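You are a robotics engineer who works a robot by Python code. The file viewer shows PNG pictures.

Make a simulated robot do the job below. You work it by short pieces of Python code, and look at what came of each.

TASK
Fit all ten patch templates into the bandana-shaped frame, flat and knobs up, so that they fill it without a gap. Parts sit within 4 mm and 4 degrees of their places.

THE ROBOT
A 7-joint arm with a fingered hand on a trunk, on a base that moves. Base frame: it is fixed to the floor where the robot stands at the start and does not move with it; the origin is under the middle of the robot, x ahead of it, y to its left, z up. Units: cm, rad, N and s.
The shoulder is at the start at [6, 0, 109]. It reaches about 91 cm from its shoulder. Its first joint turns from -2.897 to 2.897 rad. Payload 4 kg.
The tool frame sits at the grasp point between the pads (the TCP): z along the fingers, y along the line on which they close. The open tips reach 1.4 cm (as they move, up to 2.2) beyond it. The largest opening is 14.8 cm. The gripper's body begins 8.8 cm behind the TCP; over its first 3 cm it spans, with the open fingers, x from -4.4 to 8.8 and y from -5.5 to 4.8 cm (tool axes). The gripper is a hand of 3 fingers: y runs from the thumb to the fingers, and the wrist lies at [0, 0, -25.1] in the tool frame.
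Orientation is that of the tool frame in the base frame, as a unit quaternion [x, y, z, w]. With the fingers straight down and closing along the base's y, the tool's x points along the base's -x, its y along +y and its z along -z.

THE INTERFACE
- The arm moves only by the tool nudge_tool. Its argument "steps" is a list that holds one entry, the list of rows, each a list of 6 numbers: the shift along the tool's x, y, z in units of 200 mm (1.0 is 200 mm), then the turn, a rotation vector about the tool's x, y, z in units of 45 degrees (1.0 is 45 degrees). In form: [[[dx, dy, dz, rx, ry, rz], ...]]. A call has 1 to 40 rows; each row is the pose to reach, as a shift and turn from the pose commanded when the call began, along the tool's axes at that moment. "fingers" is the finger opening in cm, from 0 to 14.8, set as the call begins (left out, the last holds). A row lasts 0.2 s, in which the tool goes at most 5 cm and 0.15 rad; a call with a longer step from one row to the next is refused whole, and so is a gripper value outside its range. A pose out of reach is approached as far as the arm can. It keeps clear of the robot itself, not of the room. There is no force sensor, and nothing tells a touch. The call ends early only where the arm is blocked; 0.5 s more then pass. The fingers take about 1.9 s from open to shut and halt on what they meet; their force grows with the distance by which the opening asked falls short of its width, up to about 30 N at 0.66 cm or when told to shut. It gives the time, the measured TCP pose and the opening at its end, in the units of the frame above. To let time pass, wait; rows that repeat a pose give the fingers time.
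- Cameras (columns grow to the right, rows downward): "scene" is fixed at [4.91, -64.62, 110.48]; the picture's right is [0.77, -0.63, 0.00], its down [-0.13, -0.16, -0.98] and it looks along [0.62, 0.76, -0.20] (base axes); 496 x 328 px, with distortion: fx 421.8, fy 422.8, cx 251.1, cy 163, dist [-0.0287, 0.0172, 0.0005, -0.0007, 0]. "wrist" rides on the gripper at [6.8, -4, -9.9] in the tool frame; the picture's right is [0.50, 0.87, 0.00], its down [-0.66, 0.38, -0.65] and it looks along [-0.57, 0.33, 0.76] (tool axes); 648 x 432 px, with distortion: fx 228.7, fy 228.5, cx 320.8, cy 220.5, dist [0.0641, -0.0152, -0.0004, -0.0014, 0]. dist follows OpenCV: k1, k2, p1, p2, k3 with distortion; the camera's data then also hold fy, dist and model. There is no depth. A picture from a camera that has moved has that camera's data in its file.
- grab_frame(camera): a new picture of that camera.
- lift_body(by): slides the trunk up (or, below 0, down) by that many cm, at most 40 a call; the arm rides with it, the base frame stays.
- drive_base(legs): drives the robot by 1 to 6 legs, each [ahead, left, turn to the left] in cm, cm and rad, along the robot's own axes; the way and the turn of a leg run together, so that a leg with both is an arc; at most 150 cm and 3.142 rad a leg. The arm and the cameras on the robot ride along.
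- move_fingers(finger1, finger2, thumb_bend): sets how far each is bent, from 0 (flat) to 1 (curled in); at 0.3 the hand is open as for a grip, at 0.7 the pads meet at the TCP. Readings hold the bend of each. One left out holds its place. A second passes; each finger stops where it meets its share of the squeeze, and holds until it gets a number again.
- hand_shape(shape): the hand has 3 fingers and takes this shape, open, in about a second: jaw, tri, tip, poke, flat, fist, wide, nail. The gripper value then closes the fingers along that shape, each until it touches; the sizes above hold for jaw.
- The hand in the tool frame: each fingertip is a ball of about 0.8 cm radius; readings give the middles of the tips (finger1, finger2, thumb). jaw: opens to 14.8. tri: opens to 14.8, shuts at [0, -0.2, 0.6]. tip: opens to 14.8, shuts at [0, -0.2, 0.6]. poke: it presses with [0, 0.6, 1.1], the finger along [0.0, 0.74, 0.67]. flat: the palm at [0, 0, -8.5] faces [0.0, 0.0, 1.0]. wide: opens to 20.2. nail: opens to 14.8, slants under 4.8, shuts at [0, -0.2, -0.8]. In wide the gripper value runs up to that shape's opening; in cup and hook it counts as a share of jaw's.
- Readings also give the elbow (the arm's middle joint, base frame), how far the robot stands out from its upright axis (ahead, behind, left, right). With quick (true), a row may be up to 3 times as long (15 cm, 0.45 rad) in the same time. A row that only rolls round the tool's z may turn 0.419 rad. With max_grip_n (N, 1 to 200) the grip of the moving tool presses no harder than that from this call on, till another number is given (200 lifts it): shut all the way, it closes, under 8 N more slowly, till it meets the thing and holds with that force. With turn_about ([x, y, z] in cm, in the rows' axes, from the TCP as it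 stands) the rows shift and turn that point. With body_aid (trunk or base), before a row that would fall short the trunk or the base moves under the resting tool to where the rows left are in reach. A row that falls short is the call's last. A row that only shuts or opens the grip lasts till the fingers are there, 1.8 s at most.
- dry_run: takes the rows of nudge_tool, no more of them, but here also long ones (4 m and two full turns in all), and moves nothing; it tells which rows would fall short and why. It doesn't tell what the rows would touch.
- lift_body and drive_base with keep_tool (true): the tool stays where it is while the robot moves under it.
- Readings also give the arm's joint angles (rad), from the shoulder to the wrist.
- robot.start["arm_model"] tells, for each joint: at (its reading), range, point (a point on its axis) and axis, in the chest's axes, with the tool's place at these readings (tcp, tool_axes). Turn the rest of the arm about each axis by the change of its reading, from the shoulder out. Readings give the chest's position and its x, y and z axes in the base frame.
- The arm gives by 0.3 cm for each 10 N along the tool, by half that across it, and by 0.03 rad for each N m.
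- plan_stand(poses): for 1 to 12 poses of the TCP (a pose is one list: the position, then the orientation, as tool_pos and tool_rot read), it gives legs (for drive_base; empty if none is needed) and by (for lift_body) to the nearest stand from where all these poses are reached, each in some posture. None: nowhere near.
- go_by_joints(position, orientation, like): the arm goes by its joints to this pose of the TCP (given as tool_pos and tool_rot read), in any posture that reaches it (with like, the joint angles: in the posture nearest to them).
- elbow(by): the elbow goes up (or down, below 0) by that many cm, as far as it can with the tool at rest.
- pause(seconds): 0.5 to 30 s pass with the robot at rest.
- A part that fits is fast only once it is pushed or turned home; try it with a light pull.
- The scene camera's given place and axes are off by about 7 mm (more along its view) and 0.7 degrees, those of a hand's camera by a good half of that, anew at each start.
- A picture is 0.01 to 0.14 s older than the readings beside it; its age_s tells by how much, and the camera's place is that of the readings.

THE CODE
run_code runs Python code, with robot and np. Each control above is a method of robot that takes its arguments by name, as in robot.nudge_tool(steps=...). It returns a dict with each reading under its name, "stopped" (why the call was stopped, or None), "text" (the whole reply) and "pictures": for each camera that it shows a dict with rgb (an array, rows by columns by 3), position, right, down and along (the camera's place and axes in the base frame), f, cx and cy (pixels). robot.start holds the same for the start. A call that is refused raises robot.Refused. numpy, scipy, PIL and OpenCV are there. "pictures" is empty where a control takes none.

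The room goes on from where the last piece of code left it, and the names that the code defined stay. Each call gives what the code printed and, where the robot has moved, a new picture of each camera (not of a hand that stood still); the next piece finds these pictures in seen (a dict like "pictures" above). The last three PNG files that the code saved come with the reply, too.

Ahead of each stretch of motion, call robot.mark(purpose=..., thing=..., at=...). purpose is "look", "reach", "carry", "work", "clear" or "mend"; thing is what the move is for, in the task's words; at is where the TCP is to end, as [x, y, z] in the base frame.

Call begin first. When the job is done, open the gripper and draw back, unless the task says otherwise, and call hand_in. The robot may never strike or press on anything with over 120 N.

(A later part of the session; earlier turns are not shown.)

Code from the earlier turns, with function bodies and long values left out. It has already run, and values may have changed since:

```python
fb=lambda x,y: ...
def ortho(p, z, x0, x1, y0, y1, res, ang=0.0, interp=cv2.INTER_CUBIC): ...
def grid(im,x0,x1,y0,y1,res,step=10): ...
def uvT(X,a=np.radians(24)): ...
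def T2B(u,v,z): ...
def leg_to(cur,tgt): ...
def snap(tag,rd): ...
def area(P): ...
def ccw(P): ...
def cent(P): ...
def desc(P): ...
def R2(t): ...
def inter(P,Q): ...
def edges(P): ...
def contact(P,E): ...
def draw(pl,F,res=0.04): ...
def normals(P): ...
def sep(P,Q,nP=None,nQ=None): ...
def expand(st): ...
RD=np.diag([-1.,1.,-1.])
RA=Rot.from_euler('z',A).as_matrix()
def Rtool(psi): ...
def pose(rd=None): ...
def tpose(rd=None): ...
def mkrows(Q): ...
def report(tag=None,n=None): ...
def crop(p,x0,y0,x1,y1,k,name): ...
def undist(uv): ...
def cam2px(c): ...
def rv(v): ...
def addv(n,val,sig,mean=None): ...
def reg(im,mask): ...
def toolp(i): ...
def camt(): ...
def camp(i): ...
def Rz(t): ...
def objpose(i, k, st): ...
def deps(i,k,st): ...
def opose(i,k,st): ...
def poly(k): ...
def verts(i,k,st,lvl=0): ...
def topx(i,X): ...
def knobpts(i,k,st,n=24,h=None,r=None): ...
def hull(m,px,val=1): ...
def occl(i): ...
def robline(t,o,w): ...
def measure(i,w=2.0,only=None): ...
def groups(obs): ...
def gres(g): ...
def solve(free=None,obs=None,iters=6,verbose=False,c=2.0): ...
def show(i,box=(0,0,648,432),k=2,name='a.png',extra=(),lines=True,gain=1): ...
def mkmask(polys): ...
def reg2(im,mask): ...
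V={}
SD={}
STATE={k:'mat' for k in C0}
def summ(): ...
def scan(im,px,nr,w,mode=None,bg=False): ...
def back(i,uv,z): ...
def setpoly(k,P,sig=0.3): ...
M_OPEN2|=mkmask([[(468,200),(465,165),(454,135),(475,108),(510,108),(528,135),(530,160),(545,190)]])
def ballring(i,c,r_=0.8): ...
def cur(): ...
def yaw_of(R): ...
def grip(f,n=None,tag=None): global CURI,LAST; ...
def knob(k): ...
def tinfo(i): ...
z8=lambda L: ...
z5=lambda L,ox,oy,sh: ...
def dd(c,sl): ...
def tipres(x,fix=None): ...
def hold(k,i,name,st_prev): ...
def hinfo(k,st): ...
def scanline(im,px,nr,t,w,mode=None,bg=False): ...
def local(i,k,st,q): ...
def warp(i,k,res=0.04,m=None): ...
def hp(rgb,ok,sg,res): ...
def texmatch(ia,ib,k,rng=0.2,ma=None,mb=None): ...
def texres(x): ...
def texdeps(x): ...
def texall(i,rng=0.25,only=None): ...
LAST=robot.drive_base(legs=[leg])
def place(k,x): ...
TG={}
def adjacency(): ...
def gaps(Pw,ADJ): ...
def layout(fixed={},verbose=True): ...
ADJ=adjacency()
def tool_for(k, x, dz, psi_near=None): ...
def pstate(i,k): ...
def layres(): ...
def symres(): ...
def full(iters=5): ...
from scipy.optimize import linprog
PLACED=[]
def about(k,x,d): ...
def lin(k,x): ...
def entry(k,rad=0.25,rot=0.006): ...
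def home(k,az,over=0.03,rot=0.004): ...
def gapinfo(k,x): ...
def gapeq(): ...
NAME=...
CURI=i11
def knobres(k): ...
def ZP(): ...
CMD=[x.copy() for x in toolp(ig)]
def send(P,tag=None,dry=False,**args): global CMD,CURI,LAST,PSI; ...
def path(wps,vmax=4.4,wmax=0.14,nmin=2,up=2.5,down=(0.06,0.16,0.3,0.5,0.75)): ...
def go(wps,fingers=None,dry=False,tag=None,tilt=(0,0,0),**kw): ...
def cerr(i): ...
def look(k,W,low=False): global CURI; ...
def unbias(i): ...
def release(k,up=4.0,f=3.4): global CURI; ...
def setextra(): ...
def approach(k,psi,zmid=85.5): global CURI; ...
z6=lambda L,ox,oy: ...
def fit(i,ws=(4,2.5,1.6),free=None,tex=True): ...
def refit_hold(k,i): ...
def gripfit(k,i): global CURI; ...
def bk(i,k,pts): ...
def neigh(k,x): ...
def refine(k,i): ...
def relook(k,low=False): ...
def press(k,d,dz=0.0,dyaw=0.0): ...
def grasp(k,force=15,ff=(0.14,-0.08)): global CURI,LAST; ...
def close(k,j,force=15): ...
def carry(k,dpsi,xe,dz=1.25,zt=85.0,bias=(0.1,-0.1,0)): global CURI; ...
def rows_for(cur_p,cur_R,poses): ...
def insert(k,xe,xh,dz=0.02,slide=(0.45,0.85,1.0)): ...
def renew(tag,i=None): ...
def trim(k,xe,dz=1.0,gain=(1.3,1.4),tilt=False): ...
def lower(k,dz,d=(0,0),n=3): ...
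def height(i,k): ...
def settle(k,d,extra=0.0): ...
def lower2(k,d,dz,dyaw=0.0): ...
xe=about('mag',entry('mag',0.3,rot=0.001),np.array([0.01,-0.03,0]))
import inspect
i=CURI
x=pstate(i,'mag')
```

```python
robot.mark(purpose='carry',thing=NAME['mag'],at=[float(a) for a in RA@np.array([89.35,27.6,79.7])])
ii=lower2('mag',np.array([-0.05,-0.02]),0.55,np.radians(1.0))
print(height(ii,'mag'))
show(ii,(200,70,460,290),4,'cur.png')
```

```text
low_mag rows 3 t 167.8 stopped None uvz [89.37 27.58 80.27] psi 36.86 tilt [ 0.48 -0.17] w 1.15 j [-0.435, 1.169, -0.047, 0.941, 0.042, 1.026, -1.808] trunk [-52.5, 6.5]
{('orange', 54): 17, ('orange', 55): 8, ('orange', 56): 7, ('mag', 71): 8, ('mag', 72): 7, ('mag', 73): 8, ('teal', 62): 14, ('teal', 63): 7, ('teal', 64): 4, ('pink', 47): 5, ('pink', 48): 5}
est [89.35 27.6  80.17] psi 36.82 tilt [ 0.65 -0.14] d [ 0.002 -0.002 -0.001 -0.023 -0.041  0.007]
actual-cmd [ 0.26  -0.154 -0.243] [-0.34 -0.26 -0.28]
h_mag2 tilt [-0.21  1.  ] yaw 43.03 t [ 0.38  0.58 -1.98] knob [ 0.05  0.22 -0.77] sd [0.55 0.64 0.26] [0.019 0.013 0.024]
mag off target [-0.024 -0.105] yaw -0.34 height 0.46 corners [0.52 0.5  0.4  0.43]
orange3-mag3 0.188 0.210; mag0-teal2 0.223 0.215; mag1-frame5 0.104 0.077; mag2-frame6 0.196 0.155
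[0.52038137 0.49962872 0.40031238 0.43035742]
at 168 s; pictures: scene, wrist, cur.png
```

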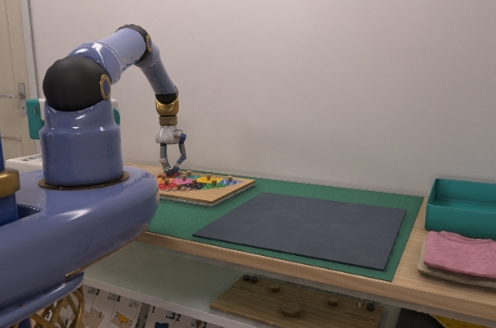

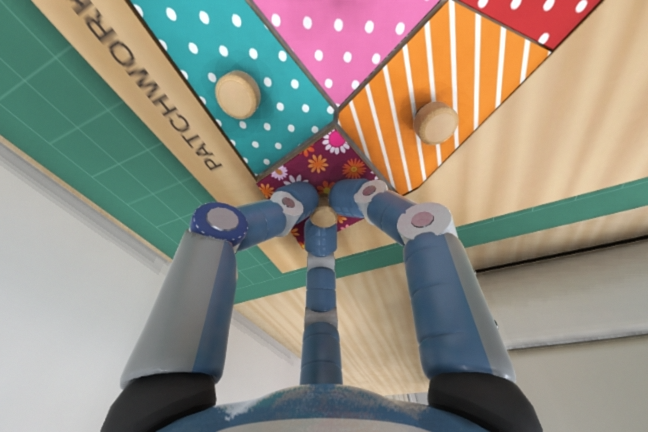

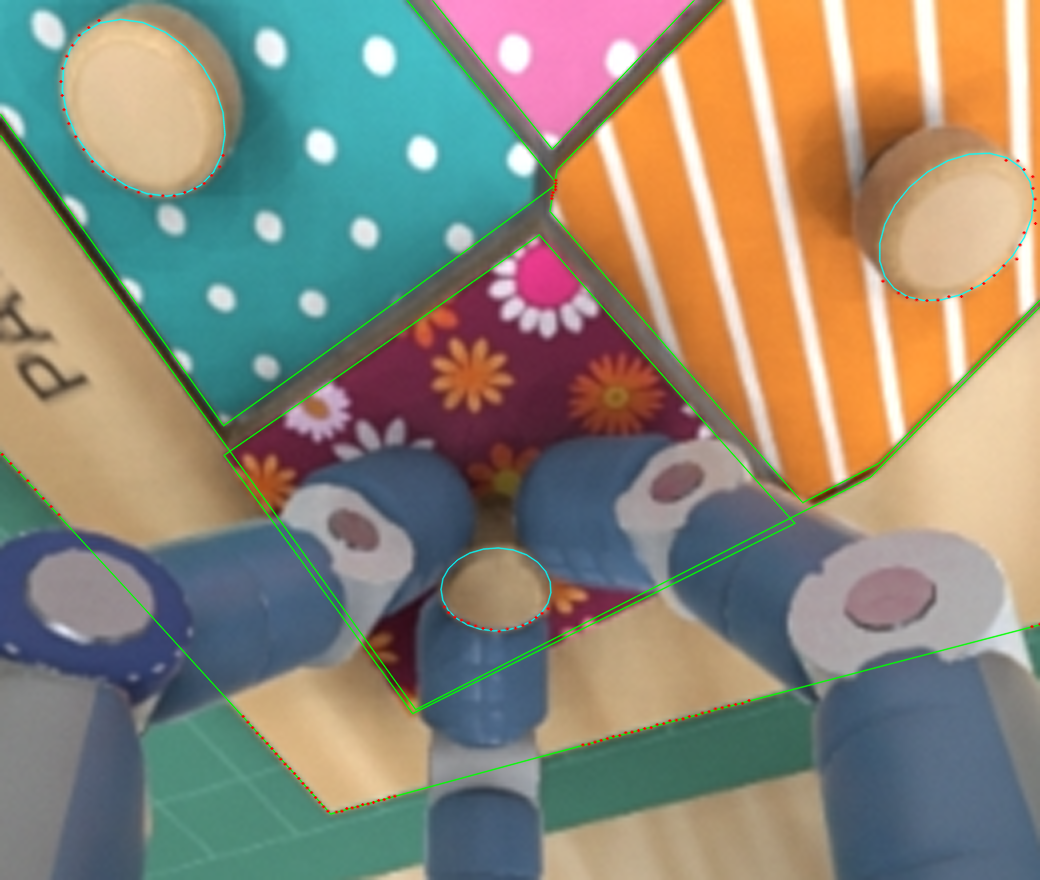

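```python
ii=settle('mag',[0.0,0.06],extra=0.03)
print(height(ii,'mag'))
show(ii,(200,70,460,290),4,'cur.png')
```

```text
in_mag rows 4 t 168.8 stopped None uvz [89.3  27.61 79.8 ] psi 36.86 tilt [ 0.48 -0.17] w 1.15 j [-0.435, 1.178, -0.047, 0.935, 0.042, 1.023, -1.808] trunk [-52.5, 6.5]
{('orange', 54): 18, ('orange', 55): 8, ('orange', 56): 7, ('mag', 71): 8, ('mag', 72): 7, ('mag', 73): 8, ('teal', 62): 14, ('teal', 63): 7, ('teal', 64): 4, ('pink', 47): 5, ('pink', 48): 5}
est [89.38 27.65 79.75] psi 36.82 tilt [ 0.69 -0.12] d [ 0.001 -0.003 -0.002  0.067  0.023 -0.011]
actual-cmd [ 0.293 -0.16  -0.162] [-0.32 -0.3  -0.29]
h_mag3 tilt [-0.43  1.  ] yaw 43.74 t [ 0.37  0.59 -1.99] knob [ 0.04  0.24 -0.78] sd [0.55 0.64 0.26] [0.019 0.013 0.024]
mag off target [-0.001 -0.045] yaw 0.36 height 0.039 corners [ 0.1   0.09 -0.02 -0.01]
orange3-mag3 0.254 0.223; mag0-teal2 0.252 0.291; mag1-frame5 0.060 0.087; mag2-frame6 0.108 0.133
[ 0.10436023  0.09479605 -0.02213341 -0.00733343]
at 169 s; pictures: scene, wrist, cur.png
```

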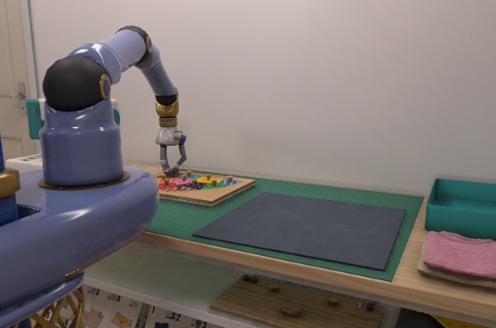

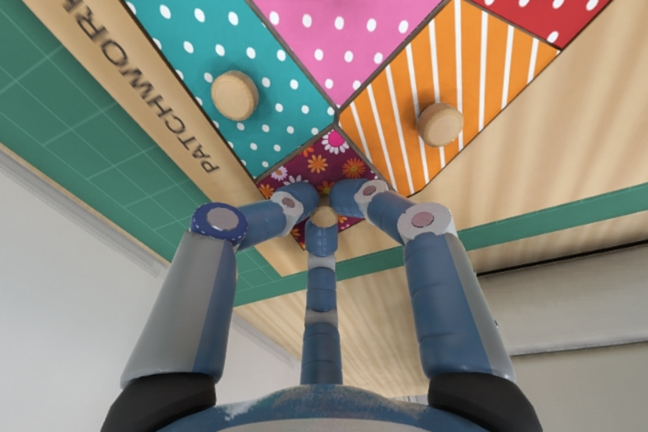

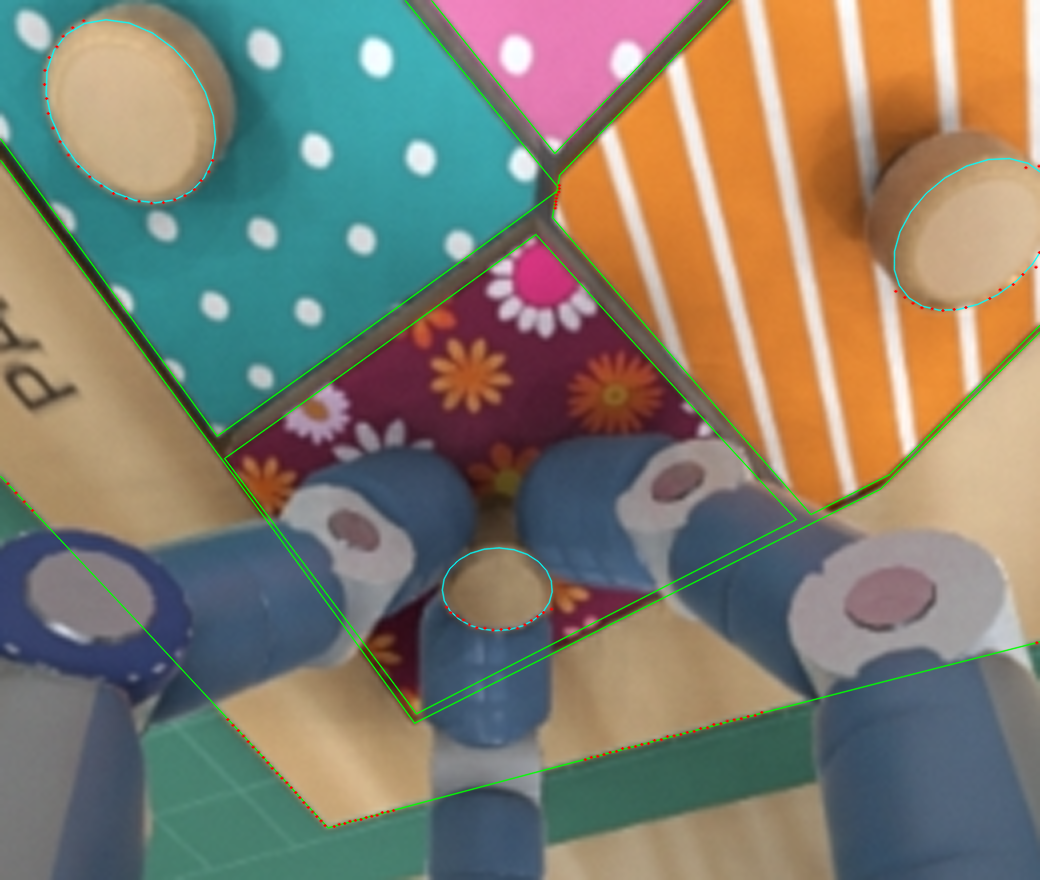

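```python
ir=release('mag')
show(ir,(0,0,648,432),2,'cur.png')
```

```text
mag off target [-0.001 -0.045] yaw 0.36 height 0.039 corners [ 0.1   0.09 -0.02 -0.01]
rel_mag rows 6 t 171.5 stopped None uvz [89.26 27.79 83.74] psi 36.86 tilt [ 0.48 -0.17] w 3.31 j [-0.435, 1.103, -0.042, 0.956, 0.035, 1.075, -1.803] trunk [-52.5, 6.5]
{('orange', 54): 18, ('orange', 55): 8, ('orange', 56): 7, ('mag', 71): 18, ('mag', 72): 7, ('mag', 73): 8, ('teal', 62): 14, ('teal', 63): 7, ('teal', 64): 4, ('pink', 47): 5, ('pink', 48): 5}
actual-cmd [ 0.161 -0.103 -0.202] [-0.38 -0.22 -0.23]
n 15109 median |r| 0.3 >3: 0.004
gap [0.071 0.071] [0.005 0.005] sym [-0.01 -0.02  0.02 -0.04 -0.01] T,D [0.764] [0.873] ext [-0.0022  0.0018 -0.0007  0.2594 -0.1866  0.1992]
brown off target [-0.05  -0.011] yaw 0.07 height 0.0 corners [0. 0. 0. 0. 0.]
blue off target [ 0.084 -0.094] yaw 0.05 height 0.0 corners [0. 0. 0. 0.]
green off target [ 0.052 -0.093] yaw 0.22 height 0.0 corners [0. 0. 0. 0. 0.]
red off target [-0.122 -0.107] yaw 0.05 height 0.0 corners [0. 0. 0. 0. 0. 0.]
black off target [-0.158 -0.141] yaw 0.39 height 0.0 corners [0. 0. 0. 0. 0.]
yellow off target [ 0.087 -0.187] yaw -0.05 height 0.0 corners [0. 0. 0. 0. 0. 0.]
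pink off target [-0.192 -0.221] yaw -0.06 height 0.0 corners [0. 0. 0. 0. 0.]
orange off target [-0.17  -0.059] yaw 0.05 height 0.0 corners [0. 0. 0. 0. 0. 0.]
teal off target [-0.036 -0.234] yaw -0.05 height 0.0 corners [0. 0. 0. 0.]
mag off target [ 0.012 -0.011] yaw 0.74 height 0.0 corners [0. 0. 0. 0.]
orange3-mag3 0.281 0.223; mag0-teal2 0.255 0.316; mag1-frame5 0.035 0.092; mag2-frame6 0.058 0.120
at 172 s; pictures: scene, wrist, cur.png
```

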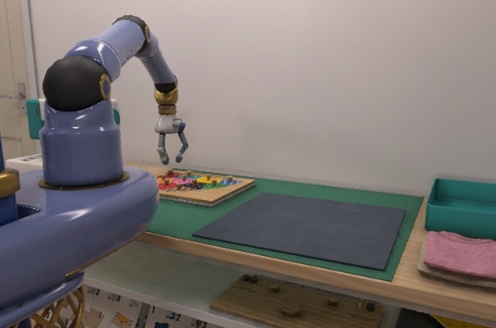

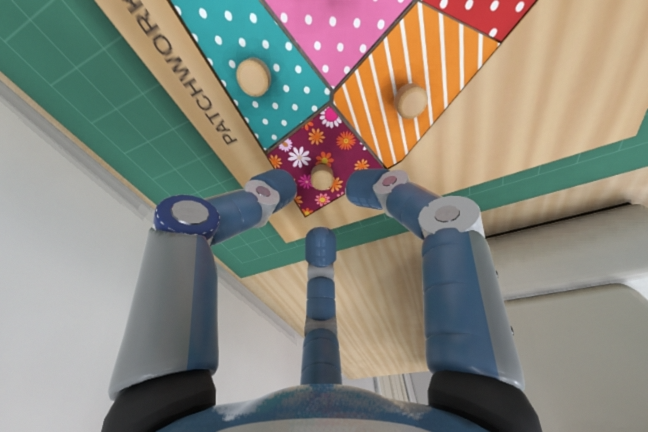

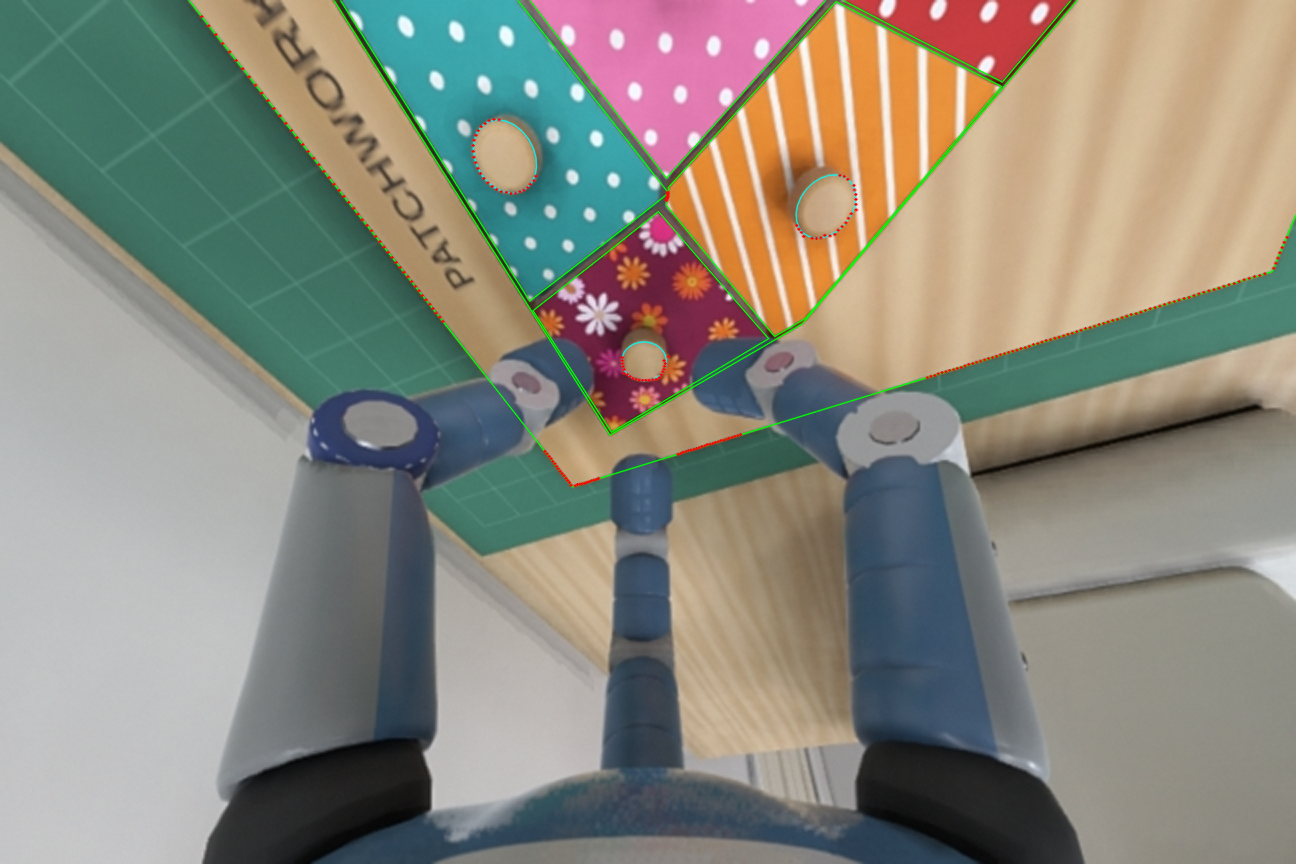

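```python
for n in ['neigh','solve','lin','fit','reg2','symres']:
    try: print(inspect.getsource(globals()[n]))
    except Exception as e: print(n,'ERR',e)
for n in PLACED:
    x=pstate(CURI,n); gapinfo(n,x); print('   sd state',SD.get(STATE[n]), 'sd target',SD.get('t_'+n))
```

```text
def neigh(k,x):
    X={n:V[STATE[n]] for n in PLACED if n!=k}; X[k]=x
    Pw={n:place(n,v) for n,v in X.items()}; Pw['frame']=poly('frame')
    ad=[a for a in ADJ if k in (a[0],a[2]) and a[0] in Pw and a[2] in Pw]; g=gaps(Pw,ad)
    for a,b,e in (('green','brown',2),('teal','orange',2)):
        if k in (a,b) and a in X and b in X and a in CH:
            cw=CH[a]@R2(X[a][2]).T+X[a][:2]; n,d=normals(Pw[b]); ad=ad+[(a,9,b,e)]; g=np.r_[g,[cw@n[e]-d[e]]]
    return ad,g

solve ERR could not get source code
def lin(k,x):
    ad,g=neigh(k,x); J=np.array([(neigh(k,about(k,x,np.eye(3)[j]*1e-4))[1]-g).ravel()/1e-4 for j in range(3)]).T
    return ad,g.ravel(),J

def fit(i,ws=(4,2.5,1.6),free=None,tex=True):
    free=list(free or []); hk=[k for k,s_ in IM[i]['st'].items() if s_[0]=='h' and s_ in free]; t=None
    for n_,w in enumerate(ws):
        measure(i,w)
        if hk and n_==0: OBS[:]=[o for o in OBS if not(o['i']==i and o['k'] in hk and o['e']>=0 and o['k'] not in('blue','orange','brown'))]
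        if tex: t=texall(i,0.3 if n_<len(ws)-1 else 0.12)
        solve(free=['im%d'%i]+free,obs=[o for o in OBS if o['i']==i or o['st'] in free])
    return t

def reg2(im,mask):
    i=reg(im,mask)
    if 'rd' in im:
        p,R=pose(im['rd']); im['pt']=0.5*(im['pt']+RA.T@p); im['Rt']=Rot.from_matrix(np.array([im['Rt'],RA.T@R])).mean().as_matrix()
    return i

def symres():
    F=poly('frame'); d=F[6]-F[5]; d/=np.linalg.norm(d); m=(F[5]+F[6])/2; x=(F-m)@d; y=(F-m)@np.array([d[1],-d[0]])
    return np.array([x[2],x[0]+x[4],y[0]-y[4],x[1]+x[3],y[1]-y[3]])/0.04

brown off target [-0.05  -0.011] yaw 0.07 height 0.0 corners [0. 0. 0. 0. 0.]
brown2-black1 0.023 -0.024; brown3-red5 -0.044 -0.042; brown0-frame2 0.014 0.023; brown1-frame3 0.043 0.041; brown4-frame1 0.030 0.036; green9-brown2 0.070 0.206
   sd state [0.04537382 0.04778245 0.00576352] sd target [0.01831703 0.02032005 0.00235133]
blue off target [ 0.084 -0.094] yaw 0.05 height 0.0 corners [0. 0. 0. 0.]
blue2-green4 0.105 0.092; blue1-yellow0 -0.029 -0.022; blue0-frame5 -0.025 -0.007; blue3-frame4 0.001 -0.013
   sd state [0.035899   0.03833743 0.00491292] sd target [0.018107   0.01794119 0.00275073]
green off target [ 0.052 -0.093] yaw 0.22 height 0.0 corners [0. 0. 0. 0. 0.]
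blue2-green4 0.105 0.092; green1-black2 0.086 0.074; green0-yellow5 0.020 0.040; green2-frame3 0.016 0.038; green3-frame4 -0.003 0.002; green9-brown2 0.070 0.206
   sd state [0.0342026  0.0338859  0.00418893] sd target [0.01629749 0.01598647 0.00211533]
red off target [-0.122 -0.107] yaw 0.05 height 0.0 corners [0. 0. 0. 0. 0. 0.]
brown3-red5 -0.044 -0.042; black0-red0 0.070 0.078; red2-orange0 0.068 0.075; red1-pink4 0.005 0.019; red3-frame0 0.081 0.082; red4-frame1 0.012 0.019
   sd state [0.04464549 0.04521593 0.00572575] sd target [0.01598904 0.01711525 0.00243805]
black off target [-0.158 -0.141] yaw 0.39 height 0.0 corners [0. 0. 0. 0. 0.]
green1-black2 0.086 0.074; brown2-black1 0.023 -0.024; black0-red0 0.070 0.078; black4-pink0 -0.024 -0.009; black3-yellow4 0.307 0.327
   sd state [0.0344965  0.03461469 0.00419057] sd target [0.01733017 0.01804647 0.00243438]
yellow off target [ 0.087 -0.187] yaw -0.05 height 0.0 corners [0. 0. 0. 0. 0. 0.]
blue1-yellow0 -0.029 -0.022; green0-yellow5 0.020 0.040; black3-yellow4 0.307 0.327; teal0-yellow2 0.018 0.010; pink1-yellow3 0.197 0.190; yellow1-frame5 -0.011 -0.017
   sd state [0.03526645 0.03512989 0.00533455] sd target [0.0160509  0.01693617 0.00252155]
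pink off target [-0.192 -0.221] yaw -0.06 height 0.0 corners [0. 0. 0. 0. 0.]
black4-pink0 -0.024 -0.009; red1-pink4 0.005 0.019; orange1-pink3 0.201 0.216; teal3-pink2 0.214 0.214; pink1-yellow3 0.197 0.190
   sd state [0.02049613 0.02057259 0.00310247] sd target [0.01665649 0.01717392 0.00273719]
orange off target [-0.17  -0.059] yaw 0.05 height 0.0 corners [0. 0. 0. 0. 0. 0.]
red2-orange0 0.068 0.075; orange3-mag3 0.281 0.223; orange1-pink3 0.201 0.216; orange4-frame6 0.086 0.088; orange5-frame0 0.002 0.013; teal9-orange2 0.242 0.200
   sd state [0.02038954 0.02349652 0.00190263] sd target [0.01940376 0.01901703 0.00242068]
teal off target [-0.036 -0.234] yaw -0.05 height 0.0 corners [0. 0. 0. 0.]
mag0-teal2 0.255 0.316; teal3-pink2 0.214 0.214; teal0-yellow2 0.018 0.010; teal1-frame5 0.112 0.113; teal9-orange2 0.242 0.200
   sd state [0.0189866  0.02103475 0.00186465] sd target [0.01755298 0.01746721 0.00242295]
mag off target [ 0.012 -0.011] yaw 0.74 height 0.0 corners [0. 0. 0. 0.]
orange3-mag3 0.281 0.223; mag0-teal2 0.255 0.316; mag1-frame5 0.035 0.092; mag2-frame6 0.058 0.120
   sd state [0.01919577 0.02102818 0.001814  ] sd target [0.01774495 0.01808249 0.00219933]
at 172 s; pictures: none, as the robot has not moved
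```

```python
F=poly('frame'); print(F.round(1))
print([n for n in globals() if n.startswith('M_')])
from PIL import Image
Image.fromarray(np.hstack([(np.array(globals()[n])>0).astype(np.uint8)*255 for n in ('M_34','M_OPEN2')])).save('masks.png')
cp=np.array([6.8,-4,-9.9]); Rc=np.array([[0.5,0.87,0],[-0.66,0.38,-0.65],[-0.57,0.33,0.76]])
def prj(p,psi,X):
    R=Rz(psi)@RD; Y=((X-p)@R-cp)@Rc.T
    return Y[:,:2]/Y[:,2:]*228.7+[320.8,220.5]
X=np.c_[F,np.full(len(F),ZP())]
for p,psi in [((79,15,98),-30),((78,14,96),-30),((78,14,98),-10),((78,12,100),0),((76,12,98),-15)]:
    print(p,psi,prj(np.array(p,float),np.radians(psi),X).round(0).tolist())
print(LAST['text'][:1500])
```

```text
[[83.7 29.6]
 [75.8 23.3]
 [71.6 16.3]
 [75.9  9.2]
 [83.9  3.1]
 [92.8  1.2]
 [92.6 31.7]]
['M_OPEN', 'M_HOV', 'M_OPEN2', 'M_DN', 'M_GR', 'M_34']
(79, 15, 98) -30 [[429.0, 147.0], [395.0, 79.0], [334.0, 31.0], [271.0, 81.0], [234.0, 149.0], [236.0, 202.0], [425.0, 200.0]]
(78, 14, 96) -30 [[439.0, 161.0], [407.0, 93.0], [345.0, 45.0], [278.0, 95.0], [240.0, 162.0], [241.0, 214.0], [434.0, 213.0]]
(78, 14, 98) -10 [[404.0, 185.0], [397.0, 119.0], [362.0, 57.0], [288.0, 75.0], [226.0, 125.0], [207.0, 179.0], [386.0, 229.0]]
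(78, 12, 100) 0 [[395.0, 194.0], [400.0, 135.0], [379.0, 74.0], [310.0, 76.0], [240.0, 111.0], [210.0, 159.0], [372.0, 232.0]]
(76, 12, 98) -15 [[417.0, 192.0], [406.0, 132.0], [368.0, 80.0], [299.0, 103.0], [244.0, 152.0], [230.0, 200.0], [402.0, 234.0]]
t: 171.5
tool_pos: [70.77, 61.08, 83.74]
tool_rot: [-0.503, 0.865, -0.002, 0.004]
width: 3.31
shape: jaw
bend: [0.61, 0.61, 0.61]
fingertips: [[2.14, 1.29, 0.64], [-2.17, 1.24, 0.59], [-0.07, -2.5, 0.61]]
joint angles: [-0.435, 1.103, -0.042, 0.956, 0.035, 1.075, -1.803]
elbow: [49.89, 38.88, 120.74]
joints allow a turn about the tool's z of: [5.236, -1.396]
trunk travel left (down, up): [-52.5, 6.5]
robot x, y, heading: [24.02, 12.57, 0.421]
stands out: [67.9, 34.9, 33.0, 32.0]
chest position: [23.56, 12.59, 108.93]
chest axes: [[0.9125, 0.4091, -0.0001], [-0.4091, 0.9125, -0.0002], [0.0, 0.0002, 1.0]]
at 172 s; pictures: masks.png
```

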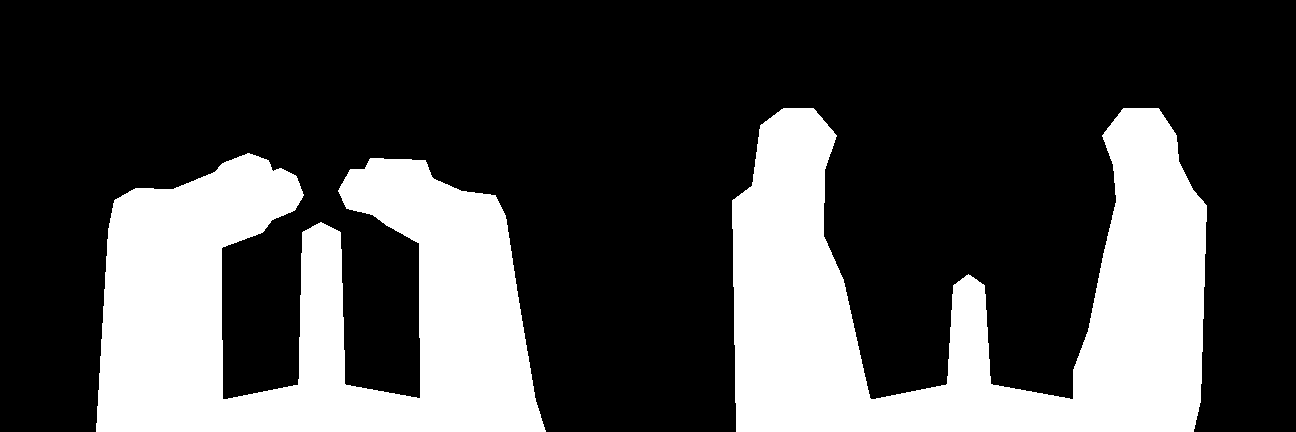

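```python
p1=(76.5,13,95); print(prj(np.array(p1,float),np.radians(-10),X).round(0).tolist())
wps=[(86.5,24.5,88.5,np.radians(27)),(*p1,np.radians(-10))]
print(go(wps,dry=True))
robot.mark(purpose='clear',thing='patch templates in the frame',at=[float(a) for a in RA@np.array(p1,float)])
W=go(wps,fingers=14.8,tag='away')
renew('end')
ie=reg2(W,M_OPEN2); print(fit(ie,(4,2.5,1.6),free=[STATE[n] for n in PLACED])); CURI=ie; cerr(ie); full(3)
for n in PLACED: x=pstate(ie,n)
show(ie,(160,20,480,290),4,'end_lines.png')
show(ie,(160,20,480,290),4,'end.png',lines=False)
```

```text
[[410.0, 206.0], [404.0, 142.0], [368.0, 82.0], [290.0, 99.0], [225.0, 148.0], [206.0, 200.0], [391.0, 248.0]]
(11, 'every row is in reach\nfingertips at the last pose, as now bent (base frame): [[62.8, 43.1, 94.4], [67.0, 44.1, 94.4], [65.7, 40.0, 94.4]]')
away rows 11 t 174.2 stopped None uvz [76.54 12.99 94.94] psi -10.17 tilt [-0.03 -0.11] w 14.69 j [-0.44, 0.464, -0.267, 1.803, 0.148, 0.897, -1.274] trunk [-52.5, 6.5]
{('black', 32): 23, ('black', 33): 11, ('black', 35): 9, ('brown', 3): 26, ('red', 24): 21, ('red', 25): 10, ('red', 26): 11, ('green', 18): 21, ('green', 19): 14, ('green', 20): 9, ('pink', 47): 18, ('pink', 48): 8, ('pink', 49): 7}
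actual-cmd [ 0.082 -0.071  0.029] [-0.1  -0.03 -0.19]
n 15681 median |r| 0.3 >3: 0.004
gap [0.07  0.071] [0.005 0.005] sym [-0.01 -0.02  0.02 -0.04 -0.01] T,D [0.764] [0.873] ext [-0.0023  0.0018 -0.0007  0.2595 -0.1867  0.1989]
brown off target [-0.06 -0.01] yaw 0.06 height 0.0 corners [0. 0. 0. 0. 0.]
blue off target [ 0.032 -0.112] yaw 0.04 height 0.0 corners [0. 0. 0. 0.]
green off target [ 0.052 -0.097] yaw 0.2 height 0.0 corners [0. 0. 0. 0. 0.]
red off target [-0.128 -0.105] yaw 0.08 height 0.0 corners [0. 0. 0. 0. 0. 0.]
black off target [-0.156 -0.146] yaw 0.41 height 0.0 corners [0. 0. 0. 0. 0.]
yellow off target [-0.006 -0.184] yaw -0.0 height 0.0 corners [0. 0. 0. 0. 0. 0.]
pink off target [-0.194 -0.248] yaw -0.1 height 0.0 corners [0. 0. 0. 0. 0.]
orange off target [-0.153 -0.031] yaw 0.0 height 0.0 corners [0. 0. 0. 0. 0. 0.]
teal off target [-0.054 -0.261] yaw -0.09 height 0.0 corners [0. 0. 0. 0.]
mag off target [ 0.013 -0.016] yaw 0.72 height 0.0 corners [0. 0. 0. 0.]
at 174 s; pictures: scene, wrist, end_lines.png, end.png
```

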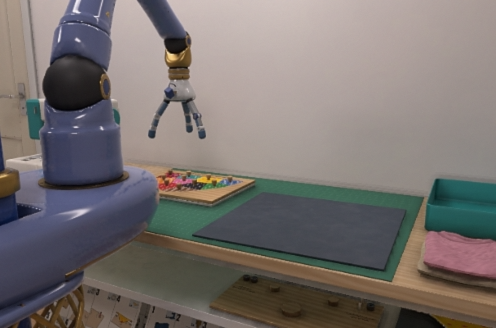

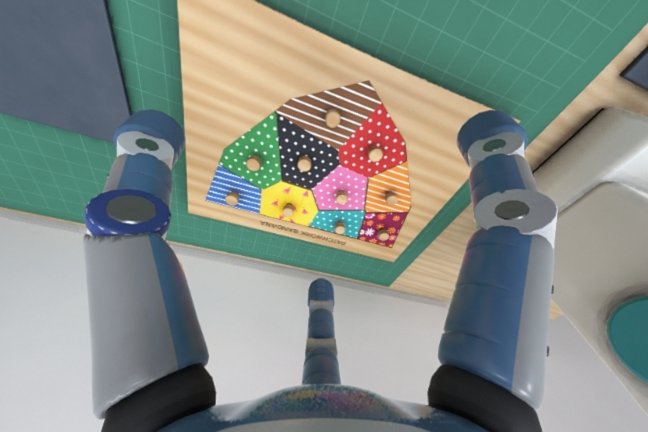

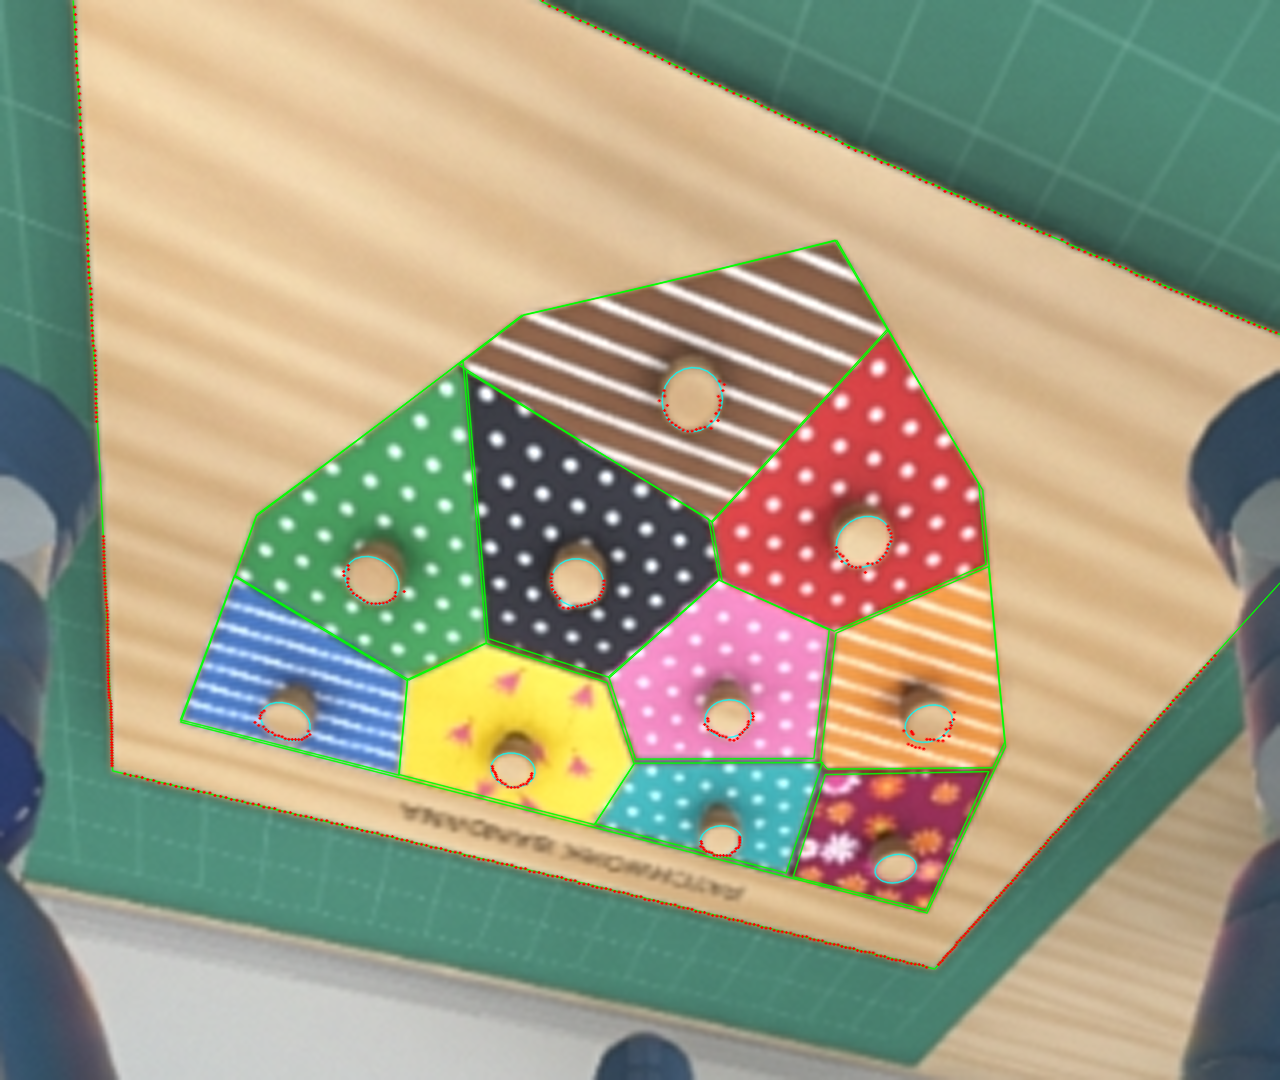

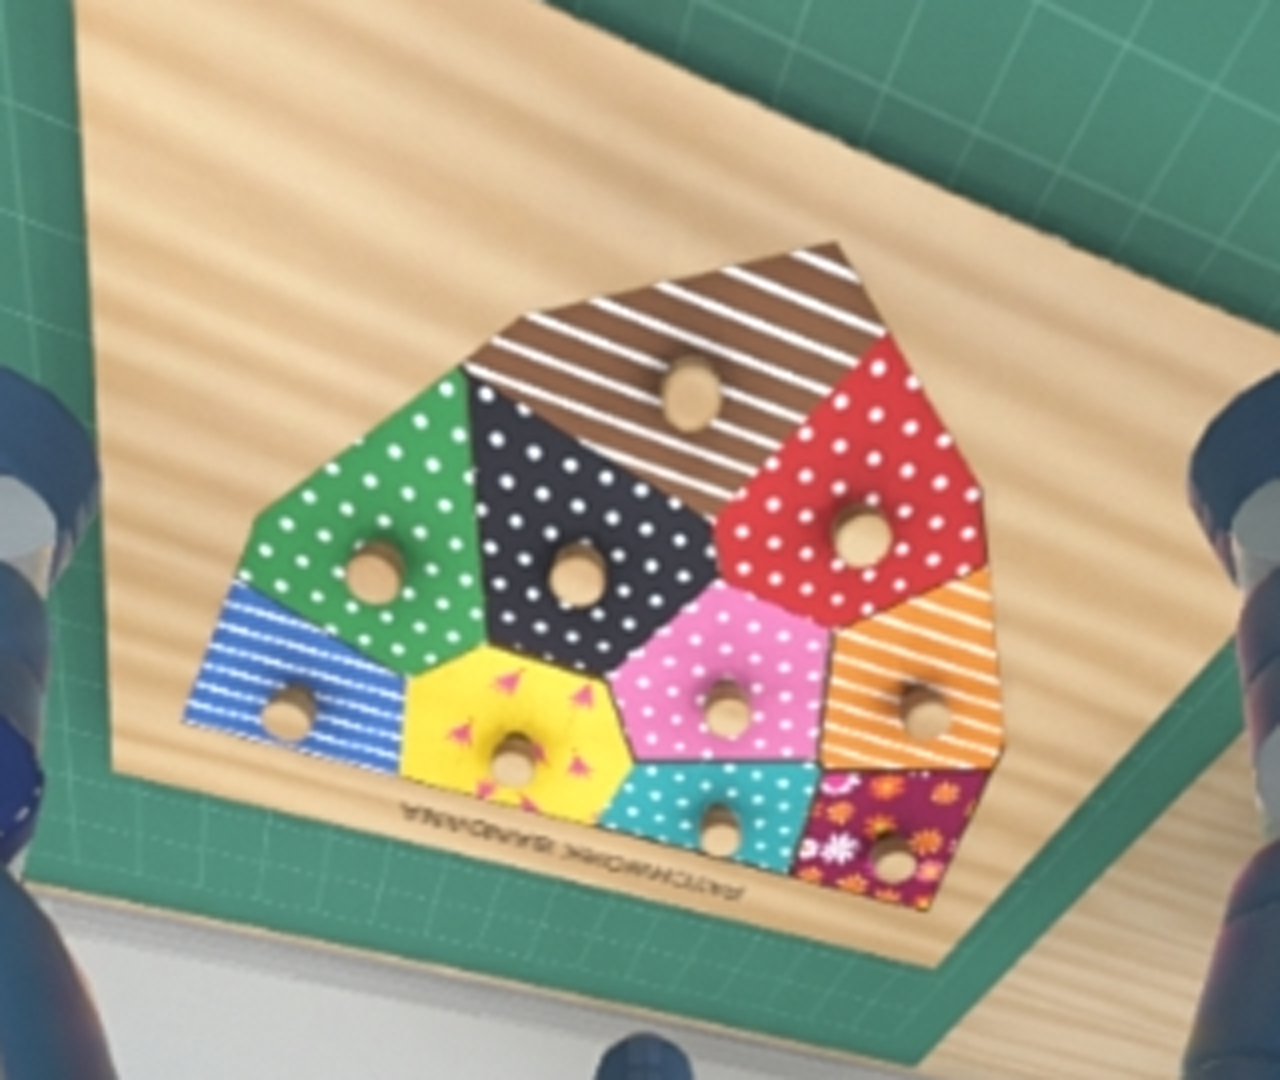

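```python
ks=list(PLACED)
def allg(Xs):
    Pw={n:place(n,v) for n,v in Xs.items()}; Pw['frame']=poly('frame'); return gaps(Pw,ADJ).ravel()
X0={n:V[STATE[n]].copy() for n in ks}; g0=allg(X0)
Jc=[]
for n in ks:
    for j in range(3):
        X1=dict(X0); X1[n]=about(n,X0[n],np.eye(3)[j]*1e-4); Jc.append((allg(X1)-g0)/1e-4)
Jc=np.array(Jc).T; wall=np.repeat([a[2]=='frame' for a in ADJ],2)
A_=np.c_[Jc,wall*1.0,(~wall)*1.0]
s=np.linalg.lstsq(A_,g0,rcond=None)[0]; print('wall gap, seam',s[-2:].round(3),'rms resid',np.std(g0-A_@s).round(3))
rng=np.random.default_rng(0); Pi=np.linalg.pinv(A_)
S=np.array([Pi@(g0+np.repeat(rng.normal(0,0.03,len(ADJ)),2)+rng.normal(0,0.015,len(g0))) for _ in range(20000)])
for m,n in enumerate(ks):
    r=np.hypot(S[:,3*m],S[:,3*m+1])*10
    print('%-7s %.2f mm  sd %.2f  99.9%% %.2f   yaw %.2f deg'%(n,np.hypot(*s[3*m:3*m+2])*10,r.std(),np.percentile(r,99.9),np.degrees(s[3*m+2])))
```

```text
wall gap, seam [0.076 0.065] rms resid 0.005
brown   0.67 mm  sd 0.60  99.9% 3.39   yaw 0.06 deg
blue    1.24 mm  sd 0.86  99.9% 4.73   yaw 0.04 deg
green   1.15 mm  sd 0.66  99.9% 3.59   yaw 0.21 deg
red     1.66 mm  sd 0.35  99.9% 3.06   yaw 0.08 deg
black   2.16 mm  sd 0.42  99.9% 3.46   yaw 0.41 deg
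yellow  1.86 mm  sd 0.38  99.9% 3.44   yaw -0.00 deg
pink    3.13 mm  sd 0.40  99.9% 4.41   yaw -0.10 deg
orange  1.55 mm  sd 0.39  99.9% 3.28   yaw -0.00 deg
teal    2.63 mm  sd 0.50  99.9% 4.64   yaw -0.10 deg
mag     0.21 mm  sd 0.65  99.9% 3.80   yaw 0.72 deg
at 174 s; pictures: none, as the robot has not moved
```

```python
ip=ks.index('pink'); it=ks.index('teal')
for wg in (0.02,0.04,0.06,0.076,0.09,0.11,0.13):
    A2=np.c_[Jc,(~wall)*1.0]; b=g0-wg*wall; s=np.linalg.lstsq(A2,b,rcond=None)[0]
    print('wall',wg,'seam',s[-1].round(3),'rms',np.std(b-A2@s).round(4),'pink',s[3*ip:3*ip+2].round(3),round(np.hypot(*s[3*ip:3*ip+2])*10,2),'teal',round(np.hypot(*s[3*it:3*it+2])*10,2),'max',round(max(np.hypot(*s[3*m:3*m+2]) for m in range(10))*10,2))
# history of pink and teal estimates
for n in ('pink','teal'):
    c=cent(poly(n)); cg=TG[n][:2]+R2(TG[n][2])@c
    for st in V:
        if st.startswith('p_'+n):
            x=V[st]; d=x[:2]+R2(x[2])@c-cg; print(st,d.round(3),round(np.hypot(*d)*10,2))
# geometric limit: how far could pink go in its present direction, for a given true clearance
d=np.array([-0.194,-0.248]); d/=np.linalg.norm(d)
for seam,wg in ((0.07,0.07),(0.08,0.08),(0.1,0.05),(0.1,0.1),(0.12,0.1)):
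    gn=np.where(wall,wg,seam); cvec=np.zeros(30); cvec[3*ip:3*ip+2]=-d
    o=linprog(cvec,A_ub=-Jc,b_ub=gn,bounds=[(None,None)]*30); print('seam',seam,'wall',wg,'limit mm',round(-o.fun*10,2))
print([(a,np.round(q,3).tolist()) for a,q in zip(ADJ,g0.reshape(-1,2))])
```

```text
wall 0.02 seam 0.117 rms 0.0068 pink [-0.204 -0.266] 3.35 teal 3.04 max 3.35
wall 0.04 seam 0.098 rms 0.0059 pink [-0.2   -0.259] 3.28 teal 2.88 max 3.28
wall 0.06 seam 0.08 rms 0.0053 pink [-0.196 -0.252] 3.2 teal 2.74 max 3.2
wall 0.076 seam 0.065 rms 0.0052 pink [-0.193 -0.247] 3.13 teal 2.63 max 3.13
wall 0.09 seam 0.052 rms 0.0053 pink [-0.19  -0.242] 3.08 teal 2.55 max 3.08
wall 0.11 seam 0.034 rms 0.0059 pink [-0.186 -0.235] 3.0 teal 2.44 max 3.0
wall 0.13 seam 0.015 rms 0.0068 pink [-0.182 -0.228] 2.92 teal 2.35 max 2.92
p_pink [-0.199 -0.221] 2.97
p_pink_orange [-0.191 -0.243] 3.09
p_pink_teal [-0.195 -0.235] 3.05
p_pink_mag [-0.195 -0.226] 2.98
p_pink_end [-0.194 -0.248] 3.15
p_teal [-0.046 -0.25 ] 2.54
p_teal_mag [-0.037 -0.241] 2.44
p_teal_end [-0.054 -0.261] 2.67
seam 0.07 wall 0.07 limit mm 4.16
seam 0.08 wall 0.08 limit mm 4.75
seam 0.1 wall 0.05 limit mm 4.67
seam 0.1 wall 0.1 limit mm 5.94
seam 0.12 wall 0.1 limit mm 6.62
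[(('blue', 2, 'green', 4), [0.06, 0.047]), (('blue', 1, 'yellow', 0), [-0.002, 0.001]), (('blue', 0, 'frame', 5), [0.027, 0.045]), (('blue', 3, 'frame', 4), [-0.027, -0.042]), (('green', 1, 'black', 2), [0.086, 0.07]), (('green', 0, 'yellow', 5), [-0.036, -0.019]), (('green', 2, 'frame', 3), [0.013, 0.034]), (('green', 3, 'frame', 4), [-0.009, -0.004]), (('brown', 2, 'black', 1), [0.036, -0.014]), (('brown', 3, 'red', 5), [-0.04, -0.041]), (('brown', 0, 'frame', 2), [0.007, 0.014]), (('brown', 1, 'frame', 3), [0.037, 0.035]), (('brown', 4, 'frame', 1), [0.021, 0.028]), (('black', 0, 'red', 0), [0.079, 0.087]), (('black', 4, 'pink', 0), [-0.048, -0.03]), (('black', 3, 'yellow', 4), [0.213, 0.231]), (('red', 2, 'orange', 0), [0.101, 0.113]), (('red', 1, 'pink', 4), [0.01, 0.027]), (('red', 3, 'frame', 0), [0.074, 0.076]), (('red', 4, 'frame', 1), [0.005, 0.014]), (('orange', 3, 'mag', 3), [0.254, 0.194]), (('orange', 1, 'pink', 3), [0.247, 0.261]), (('orange', 4, 'frame', 6), [0.064, 0.066]), (('orange', 5, 'frame', 0), [-0.008, -0.002]), (('mag', 0, 'teal', 2), [0.271, 0.333]), (('mag', 1, 'frame', 5), [0.034, 0.089]), (('mag', 2, 'frame', 6), [0.064, 0.125]), (('teal', 3, 'pink', 2), [0.199, 0.198]), (('teal', 0, 'yellow', 2), [-0.002, -0.014]), (('teal', 1, 'frame', 5), [0.132, 0.129]), (('pink', 1, 'yellow', 3), [0.122, 0.111]), (('yellow', 1, 'frame', 5), [0.08, 0.078])]
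at 174 s; pictures: none, as the robot has not moved
```

Request:
hand_in()

```text
Handed in.
```

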